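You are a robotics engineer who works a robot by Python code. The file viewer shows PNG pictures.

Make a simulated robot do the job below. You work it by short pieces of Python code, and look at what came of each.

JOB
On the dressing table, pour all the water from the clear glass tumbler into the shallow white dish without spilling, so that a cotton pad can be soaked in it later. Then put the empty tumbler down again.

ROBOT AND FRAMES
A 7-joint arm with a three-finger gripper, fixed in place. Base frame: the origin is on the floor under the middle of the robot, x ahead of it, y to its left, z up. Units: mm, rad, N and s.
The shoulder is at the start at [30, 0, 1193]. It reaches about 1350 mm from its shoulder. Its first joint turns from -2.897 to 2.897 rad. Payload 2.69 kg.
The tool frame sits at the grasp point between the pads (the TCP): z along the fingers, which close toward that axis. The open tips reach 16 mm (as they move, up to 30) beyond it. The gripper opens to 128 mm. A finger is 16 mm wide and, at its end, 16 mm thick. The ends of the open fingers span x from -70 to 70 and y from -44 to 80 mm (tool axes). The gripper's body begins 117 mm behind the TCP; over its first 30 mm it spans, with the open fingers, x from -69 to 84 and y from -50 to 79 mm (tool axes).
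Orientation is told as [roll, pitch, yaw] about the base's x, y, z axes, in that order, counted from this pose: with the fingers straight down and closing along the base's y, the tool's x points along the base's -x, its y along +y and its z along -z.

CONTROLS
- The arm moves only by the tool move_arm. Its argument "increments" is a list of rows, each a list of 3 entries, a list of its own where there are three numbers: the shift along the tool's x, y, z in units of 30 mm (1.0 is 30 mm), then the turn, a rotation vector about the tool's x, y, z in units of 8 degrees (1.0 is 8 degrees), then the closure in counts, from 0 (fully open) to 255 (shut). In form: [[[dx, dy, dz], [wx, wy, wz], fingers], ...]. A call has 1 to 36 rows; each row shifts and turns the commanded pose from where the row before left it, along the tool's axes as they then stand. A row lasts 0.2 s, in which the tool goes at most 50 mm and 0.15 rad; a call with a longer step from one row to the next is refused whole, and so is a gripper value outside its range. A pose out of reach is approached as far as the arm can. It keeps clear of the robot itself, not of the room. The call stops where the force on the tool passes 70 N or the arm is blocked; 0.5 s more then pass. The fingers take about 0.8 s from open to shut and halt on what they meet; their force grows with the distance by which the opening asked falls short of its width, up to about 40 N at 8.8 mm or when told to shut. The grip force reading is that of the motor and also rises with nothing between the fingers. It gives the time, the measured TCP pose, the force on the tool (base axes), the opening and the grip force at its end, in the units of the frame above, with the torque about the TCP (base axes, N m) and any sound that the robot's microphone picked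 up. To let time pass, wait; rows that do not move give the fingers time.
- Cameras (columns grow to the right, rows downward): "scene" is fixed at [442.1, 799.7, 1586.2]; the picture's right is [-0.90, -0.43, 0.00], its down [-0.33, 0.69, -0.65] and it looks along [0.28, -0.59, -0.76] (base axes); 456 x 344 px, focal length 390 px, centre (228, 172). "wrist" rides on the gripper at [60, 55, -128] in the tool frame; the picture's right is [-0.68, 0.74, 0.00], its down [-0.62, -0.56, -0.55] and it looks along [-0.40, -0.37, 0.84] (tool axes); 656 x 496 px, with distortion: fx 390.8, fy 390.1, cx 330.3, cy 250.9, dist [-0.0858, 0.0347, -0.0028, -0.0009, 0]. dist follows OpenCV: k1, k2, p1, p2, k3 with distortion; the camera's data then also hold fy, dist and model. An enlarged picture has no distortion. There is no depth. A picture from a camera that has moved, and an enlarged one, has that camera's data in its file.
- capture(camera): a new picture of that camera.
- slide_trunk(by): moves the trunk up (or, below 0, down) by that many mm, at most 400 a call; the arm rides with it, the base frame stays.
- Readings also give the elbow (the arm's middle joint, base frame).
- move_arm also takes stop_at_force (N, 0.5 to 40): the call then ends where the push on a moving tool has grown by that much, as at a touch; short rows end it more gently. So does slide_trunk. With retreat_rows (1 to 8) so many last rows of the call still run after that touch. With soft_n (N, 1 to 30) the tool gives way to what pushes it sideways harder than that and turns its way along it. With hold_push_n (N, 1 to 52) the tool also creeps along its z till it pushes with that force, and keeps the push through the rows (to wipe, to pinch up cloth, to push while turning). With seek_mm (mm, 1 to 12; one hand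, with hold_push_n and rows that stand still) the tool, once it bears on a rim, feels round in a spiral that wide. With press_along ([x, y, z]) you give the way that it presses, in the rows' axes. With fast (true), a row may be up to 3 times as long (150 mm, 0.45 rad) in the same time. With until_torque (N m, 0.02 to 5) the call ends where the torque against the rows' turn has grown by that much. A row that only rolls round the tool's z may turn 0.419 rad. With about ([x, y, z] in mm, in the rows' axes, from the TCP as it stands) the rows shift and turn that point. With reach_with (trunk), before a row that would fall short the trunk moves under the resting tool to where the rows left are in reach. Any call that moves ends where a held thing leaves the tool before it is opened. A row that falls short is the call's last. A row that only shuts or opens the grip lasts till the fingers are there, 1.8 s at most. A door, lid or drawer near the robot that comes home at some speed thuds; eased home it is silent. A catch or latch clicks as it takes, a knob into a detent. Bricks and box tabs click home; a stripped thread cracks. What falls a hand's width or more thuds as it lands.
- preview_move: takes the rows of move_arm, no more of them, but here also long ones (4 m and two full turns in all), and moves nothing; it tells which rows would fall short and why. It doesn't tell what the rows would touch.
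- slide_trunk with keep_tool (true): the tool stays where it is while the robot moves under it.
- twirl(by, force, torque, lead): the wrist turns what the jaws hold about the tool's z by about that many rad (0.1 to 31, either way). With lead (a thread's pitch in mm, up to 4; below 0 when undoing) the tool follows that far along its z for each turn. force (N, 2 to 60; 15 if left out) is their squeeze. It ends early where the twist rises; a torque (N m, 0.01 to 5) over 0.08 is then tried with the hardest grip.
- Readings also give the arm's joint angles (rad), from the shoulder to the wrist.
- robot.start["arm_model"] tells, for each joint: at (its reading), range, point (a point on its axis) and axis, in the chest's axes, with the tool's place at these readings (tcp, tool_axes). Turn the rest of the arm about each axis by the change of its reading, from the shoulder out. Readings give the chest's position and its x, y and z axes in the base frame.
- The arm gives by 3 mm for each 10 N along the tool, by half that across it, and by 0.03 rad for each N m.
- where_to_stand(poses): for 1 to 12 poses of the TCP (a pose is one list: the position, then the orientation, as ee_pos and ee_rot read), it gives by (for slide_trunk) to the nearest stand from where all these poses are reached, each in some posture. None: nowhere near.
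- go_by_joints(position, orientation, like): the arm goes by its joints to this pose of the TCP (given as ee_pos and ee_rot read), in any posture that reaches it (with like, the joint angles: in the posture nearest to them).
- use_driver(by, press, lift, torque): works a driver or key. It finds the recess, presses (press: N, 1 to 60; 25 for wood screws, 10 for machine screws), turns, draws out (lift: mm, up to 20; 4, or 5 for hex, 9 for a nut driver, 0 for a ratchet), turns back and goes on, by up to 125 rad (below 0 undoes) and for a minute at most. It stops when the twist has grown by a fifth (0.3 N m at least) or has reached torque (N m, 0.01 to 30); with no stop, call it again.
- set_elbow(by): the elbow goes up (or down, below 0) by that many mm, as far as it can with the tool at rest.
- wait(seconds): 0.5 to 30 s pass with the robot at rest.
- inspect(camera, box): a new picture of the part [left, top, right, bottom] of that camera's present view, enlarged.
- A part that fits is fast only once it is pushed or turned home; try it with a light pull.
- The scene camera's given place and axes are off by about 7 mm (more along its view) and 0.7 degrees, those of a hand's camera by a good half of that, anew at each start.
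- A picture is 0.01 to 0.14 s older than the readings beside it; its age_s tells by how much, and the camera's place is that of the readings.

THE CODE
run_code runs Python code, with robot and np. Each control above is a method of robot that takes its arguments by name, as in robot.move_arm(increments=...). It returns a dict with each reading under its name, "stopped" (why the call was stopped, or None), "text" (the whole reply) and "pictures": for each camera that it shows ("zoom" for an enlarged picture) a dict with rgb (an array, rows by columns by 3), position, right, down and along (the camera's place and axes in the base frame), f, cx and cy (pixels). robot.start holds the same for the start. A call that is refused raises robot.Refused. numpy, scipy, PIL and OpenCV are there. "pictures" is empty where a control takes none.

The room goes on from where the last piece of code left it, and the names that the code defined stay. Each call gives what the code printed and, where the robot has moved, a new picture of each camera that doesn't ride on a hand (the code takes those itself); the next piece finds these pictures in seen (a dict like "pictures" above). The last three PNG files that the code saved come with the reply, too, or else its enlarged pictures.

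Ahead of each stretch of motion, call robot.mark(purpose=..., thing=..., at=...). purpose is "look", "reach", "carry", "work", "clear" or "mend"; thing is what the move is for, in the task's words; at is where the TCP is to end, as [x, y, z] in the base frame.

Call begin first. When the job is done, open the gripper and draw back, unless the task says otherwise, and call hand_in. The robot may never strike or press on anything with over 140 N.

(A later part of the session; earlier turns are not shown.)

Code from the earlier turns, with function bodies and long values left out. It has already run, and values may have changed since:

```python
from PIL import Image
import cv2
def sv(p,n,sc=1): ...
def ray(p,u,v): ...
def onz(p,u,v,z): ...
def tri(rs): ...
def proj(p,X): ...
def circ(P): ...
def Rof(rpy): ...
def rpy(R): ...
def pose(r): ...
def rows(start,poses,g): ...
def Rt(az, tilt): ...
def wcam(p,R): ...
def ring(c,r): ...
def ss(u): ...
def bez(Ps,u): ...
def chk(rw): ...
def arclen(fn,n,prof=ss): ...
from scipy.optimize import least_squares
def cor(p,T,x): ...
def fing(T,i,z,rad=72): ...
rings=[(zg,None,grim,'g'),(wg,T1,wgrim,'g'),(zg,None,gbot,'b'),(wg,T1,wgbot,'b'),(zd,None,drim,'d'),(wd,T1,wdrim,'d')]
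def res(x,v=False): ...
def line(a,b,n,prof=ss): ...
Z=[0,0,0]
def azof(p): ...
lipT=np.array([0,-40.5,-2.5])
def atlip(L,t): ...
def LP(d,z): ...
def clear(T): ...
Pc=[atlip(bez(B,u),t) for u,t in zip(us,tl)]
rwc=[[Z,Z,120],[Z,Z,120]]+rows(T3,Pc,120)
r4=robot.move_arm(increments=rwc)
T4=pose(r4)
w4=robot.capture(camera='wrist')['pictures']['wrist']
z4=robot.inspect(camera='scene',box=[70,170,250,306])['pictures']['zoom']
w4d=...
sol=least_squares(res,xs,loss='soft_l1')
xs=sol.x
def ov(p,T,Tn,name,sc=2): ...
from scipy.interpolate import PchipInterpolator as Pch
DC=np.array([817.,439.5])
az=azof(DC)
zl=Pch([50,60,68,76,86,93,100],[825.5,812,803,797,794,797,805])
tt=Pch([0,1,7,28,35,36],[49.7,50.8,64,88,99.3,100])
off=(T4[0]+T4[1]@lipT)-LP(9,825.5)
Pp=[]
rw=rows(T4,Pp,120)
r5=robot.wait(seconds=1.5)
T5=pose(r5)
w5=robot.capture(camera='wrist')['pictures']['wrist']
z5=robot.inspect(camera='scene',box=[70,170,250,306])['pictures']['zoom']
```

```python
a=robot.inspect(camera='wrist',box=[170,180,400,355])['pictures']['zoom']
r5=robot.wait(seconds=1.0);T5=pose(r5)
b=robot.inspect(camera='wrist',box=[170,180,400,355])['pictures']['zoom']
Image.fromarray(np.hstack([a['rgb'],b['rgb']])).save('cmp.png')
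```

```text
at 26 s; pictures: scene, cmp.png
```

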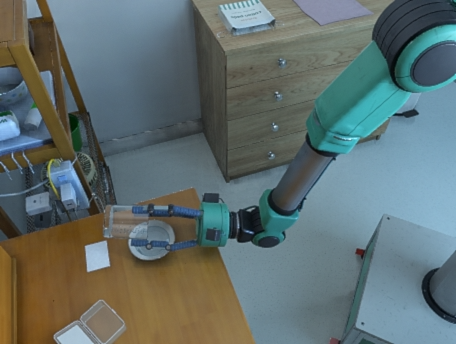

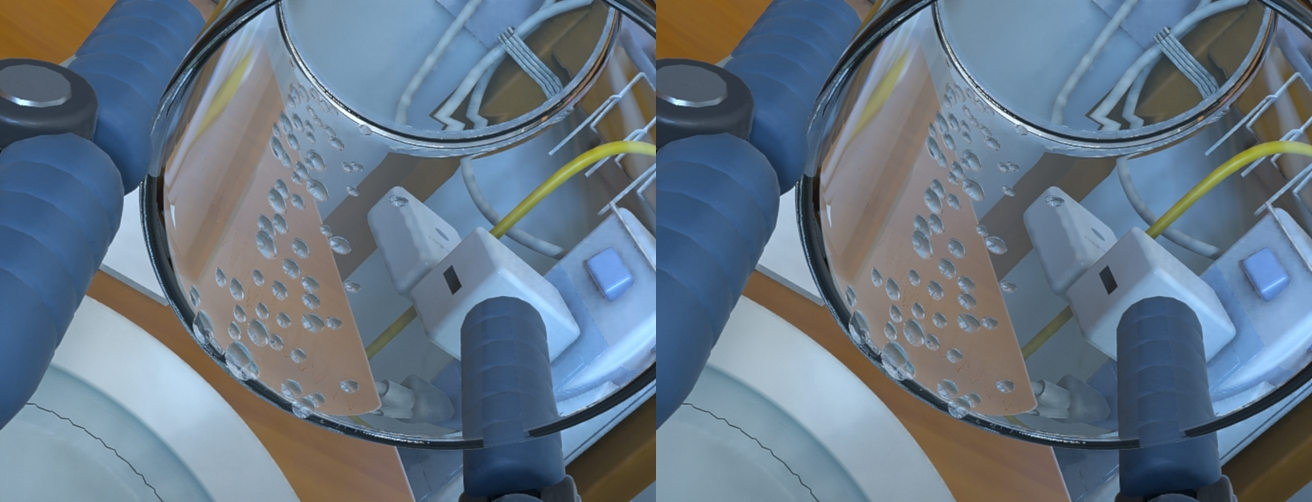

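```python
L5=T5[0]+T5[1]@lipT
Le=np.array([637.5,551.5,843.])+Rt(azof([637.5,551.5]),0)@lipT
B=[L5,L5+[0,0,70],L5+[0,0,125],Le+[10,-4,75],Le]
n=32
us=arclen(lambda u:bez(B,u),n,prof=lambda u:ss(u**1.25))
tl=[100.3*(1-ss(min(1,(i+1)/n/.82))) for i in range(n)]
Pb=[atlip(bez(B,u),t) for u,t in zip(us,tl)]
cl=np.array([clear(T) for T in Pb])
for u,t,c in zip(us,tl,cl): print(bez(B,u).round(),round(t),c)
rw=rows(T5,Pb,120);print(chk(rw))
assert cl[:,0].min()>=20 and cl[:,3].min()>=15 and cl[:,1].min()>=5
robot.mark(purpose='carry',thing='empty tumbler',at=[637.5,551.5,836.])
r6=robot.move_arm(increments=rw);print(r6['text'])
T6=pose(r6)
w6=robot.capture(camera='wrist')['pictures']['wrist']; sv(w6,'w6.png',1.5)
```

```text
[825. 443. 805.] 100 [32 58 27 19]
[825. 443. 806.] 99 [33 58 29 23]
[825. 443. 808.] 97 [35 60 33 31]
[825. 443. 810.] 94 [37 62 37 41]
[824. 443. 814.] 91 [41 66 44 54]
[824. 443. 819.] 87 [45 71 47 67]
[824. 443. 824.] 83 [47 70 51 76]
[824. 443. 831.] 78 [50 69 56 81]
[823. 444. 840.] 73 [53 70 61 86]
[821. 444. 849.] 68 [55 71 68 93]
[818. 446. 859.] 62 [ 56  73  75 100]
[813. 448. 869.] 57 [ 55  75  82 107]
[805. 450. 878.] 51 [ 53  77  89 114]
[795. 454. 887.] 45 [ 53  78  95 120]
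[783. 459. 893.] 39 [ 52  78  99 124]
[770. 463. 898.] 34 [ 52  77 102 127]
[756. 469. 902.] 29 [ 50  76 103 129]
[741. 474. 904.] 23 [ 49  74 104 129]
[726. 480. 904.] 19 [ 49  71 103 129]
[710. 486. 904.] 14 [ 50  69 103 127]
[695. 491. 902.] 10 [ 51  65 103 125]
[680. 497. 899.] 7 [ 56  61 104 122]
[666. 502. 896.] 4 [ 64  57 106 118]
[653. 507. 891.] 2 [ 75  52 109 113]
[641. 512. 885.] 1 [ 86  46 112 107]
[630. 516. 879.] 0 [ 96  39 116 100]
[622. 519. 871.] 0 [104  32 119  93]
[615. 521. 864.] 0 [111  25 121  86]
[611. 523. 857.] 0 [115  18 121  79]
[609. 524. 851.] 0 [118  12 121  73]
[608. 524. 847.] 0 [118   8 120  69]
[608. 524. 846.] 0 [118   6 120  67]
(np.float64(17.105019237309865), np.float64(0.10036336014440124))
time_s: 32.3
ee_pos: [638.3, 553.5, 843.0]
ee_rot: [-0.004, 0.006, -0.842]
contact_force: [-0.3, 0.3, -2.1]
wrist_torque: [0.0, 0.02, 0.0]
finger_gap: 76.8
grasp_force: 37.6
joint angles: [-0.737, 0.632, 0.616, 1.133, 0.007, 0.766, 1.573]
elbow: [353.7, 294.8, 1459.9]
joints allow a turn about the tool's z of: [1.396, -4.538]
trunk travel left (down, up): [-140.0, 210.0]
chest position: [0.9, 0.4, 1193.2]
chest axes: [[1.0, 0.0004, -0.0002], [-0.0004, 1.0, -0.0002], [0.0002, 0.0002, 1.0]]
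at 32 s; pictures: scene, w6.png
```

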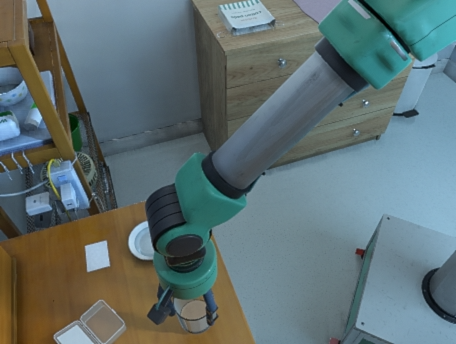

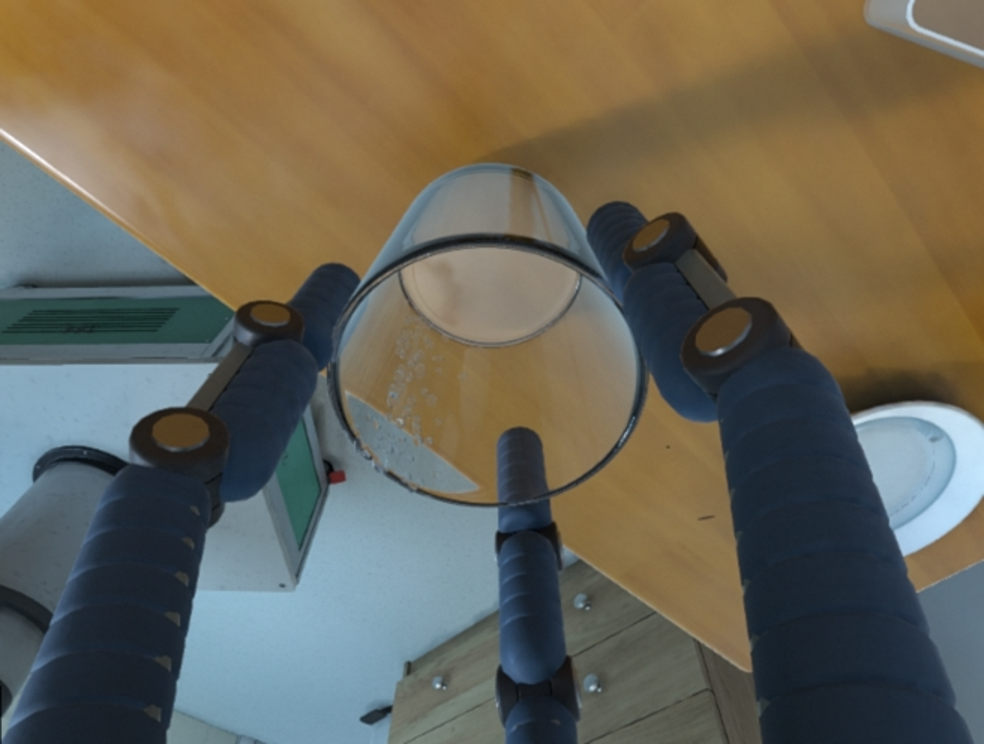

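```python
E=(np.array([638.,553.,834.3]),Rof([0,0.002,-0.842]))
rw=rows(T6,line(T6,E,6,prof=lambda u:1-(1-u)**1.4),120)+[[Z,Z,120]]*2
robot.mark(purpose='carry',thing='empty tumbler',at=[638.,553.,835.5])
r7=robot.move_arm(increments=rw,stop_at_force=4);print(r7['text'])
```

```text
time_s: 34.1
ee_pos: [636.9, 552.7, 835.6]
ee_rot: [0.0, 0.0, -0.835]
contact_force: [0.4, -0.6, -0.6]
mean force: [-0.01, 0.13, -1.4]
wrist_torque: [0.0, 0.0, -0.01]
finger_gap: 76.8
grasp_force: 37.7
joint angles: [-0.738, 0.637, 0.62, 1.131, 0.0, 0.754, 1.574]
elbow: [354.4, 297.2, 1455.7]
joints allow a turn about the tool's z of: [1.396, -4.538]
trunk travel left (down, up): [-140.0, 210.0]
chest position: [0.8, 0.4, 1193.2]
chest axes: [[1.0, 0.0004, -0.0002], [-0.0004, 1.0, -0.0002], [0.0002, 0.0002, 1.0]]
at 34 s; pictures: scene
```

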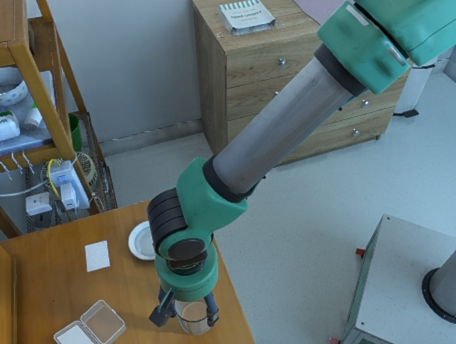

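```python
T7=pose(r7)
A=(T7[0]-[0,0,.5],T7[1]);U=(T7[0]+[0,0,150],T7[1])
Pu=[A]*6+line(A,U,10)
gs=[112,102,90,70,50,30]+[15,0]+[0]*8
robot.mark(purpose='clear',thing='empty tumbler',at=U[0].tolist())
r8=robot.move_arm(increments=rows(T7,Pu,gs));print(r8['text'])
w8=robot.capture(camera='wrist')['pictures']['wrist']; sv(w8,'w8.png',2)
z8=robot.inspect(camera='wrist',box=[380,165,640,375])['pictures']['zoom']; sv(z8,'z8.png',1.5)
z9=robot.inspect(camera='scene',box=[50,185,260,344])['pictures']['zoom']; sv(z9,'z9.png',2)
```

```text
time_s: 39.0
ee_pos: [635.1, 552.8, 983.6]
ee_rot: [-0.002, 0.0, -0.835]
contact_force: [-0.9, 0.3, 0.1]
wrist_torque: [0.02, -0.05, 0.02]
finger_gap: 127.9
grasp_force: 0.0
joint angles: [-0.74, 0.496, 0.529, 1.206, 0.0, 0.913, 1.576]
elbow: [318.7, 262.8, 1541.3]
joints allow a turn about the tool's z of: [1.396, -4.538]
trunk travel left (down, up): [-140.0, 210.0]
chest position: [0.7, 0.4, 1193.1]
chest axes: [[1.0, 0.0004, -0.0001], [-0.0004, 1.0, -0.0001], [0.0001, 0.0001, 1.0]]
at 39 s; pictures: scene, w8.png, z8.png, z9.png
```

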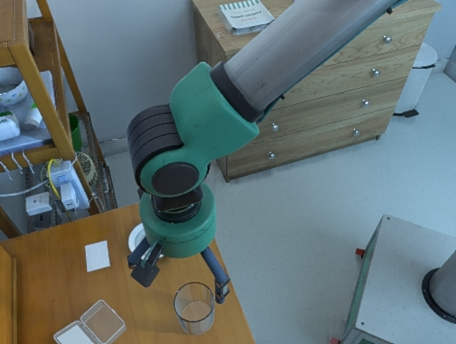

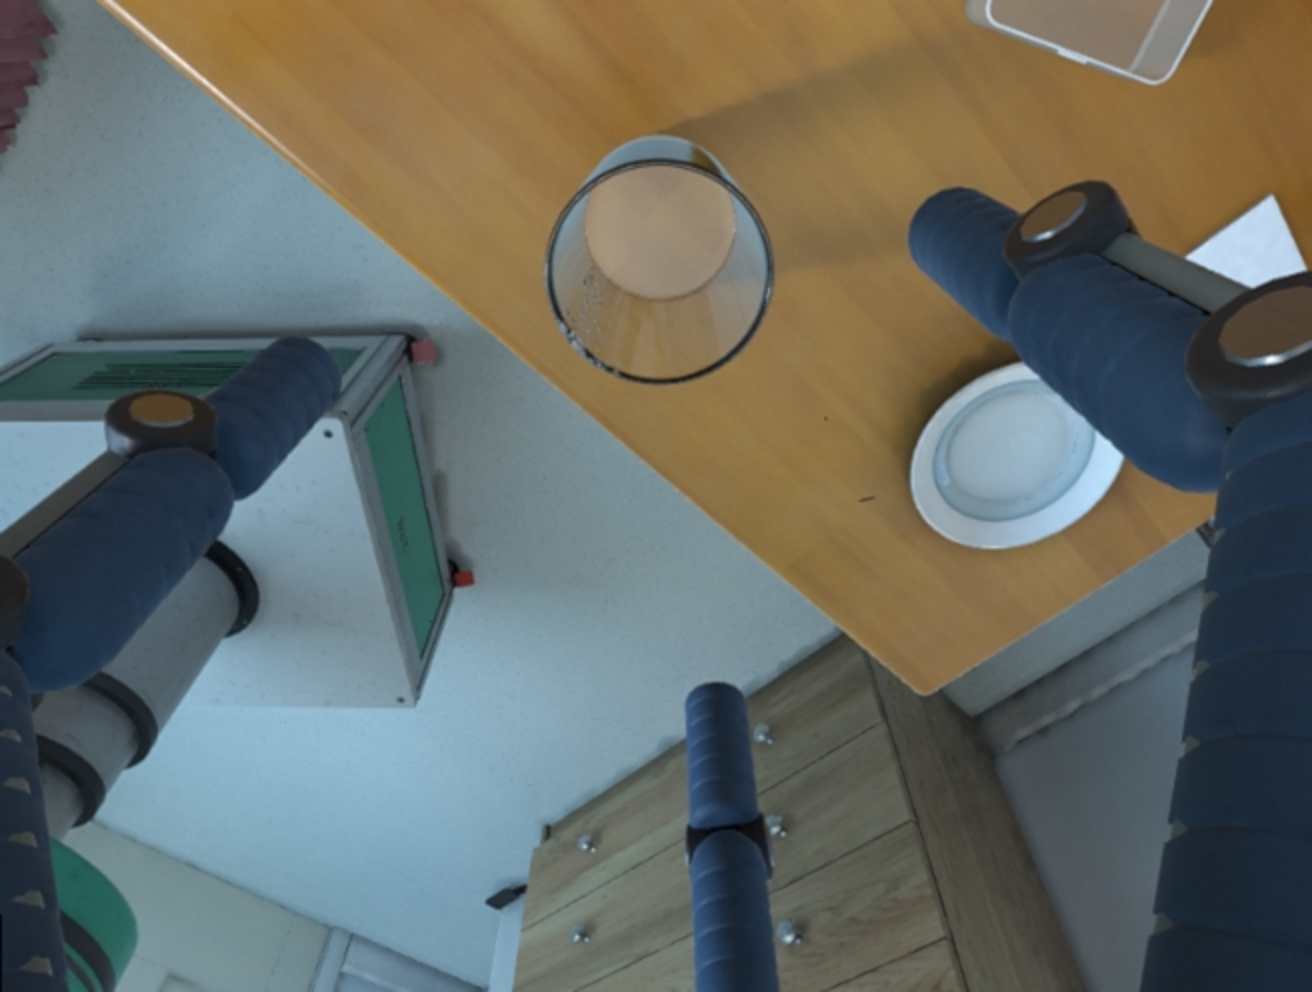

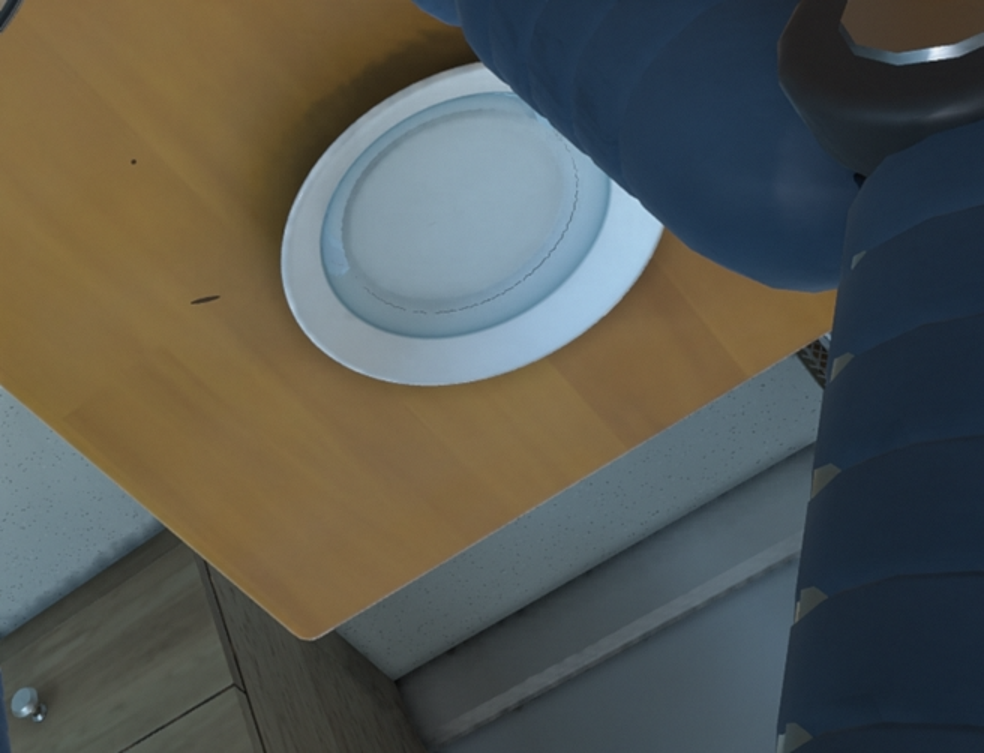

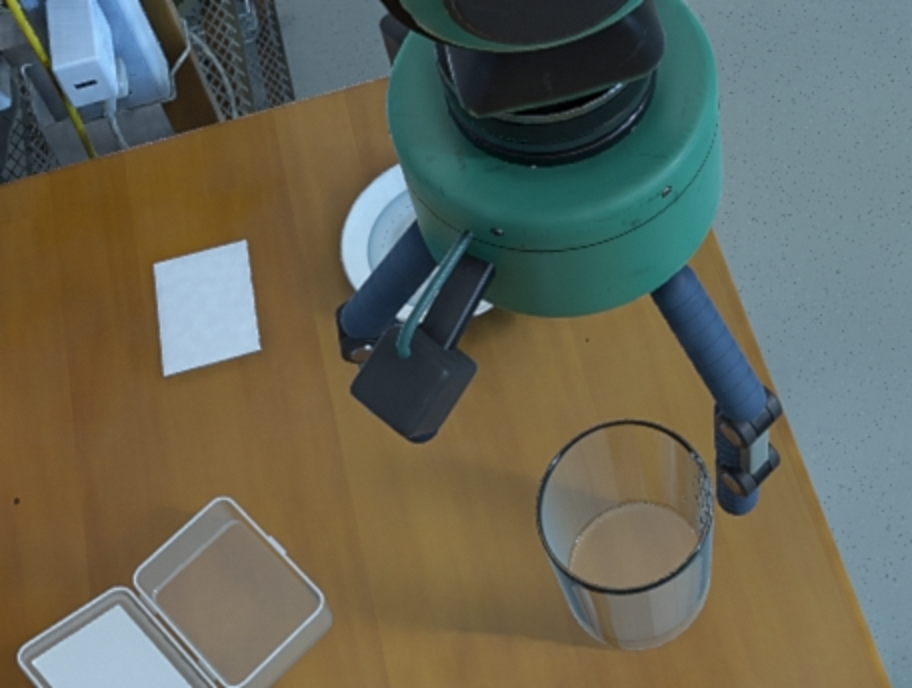

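Request:
hand_in()

```text
Handed in.
```

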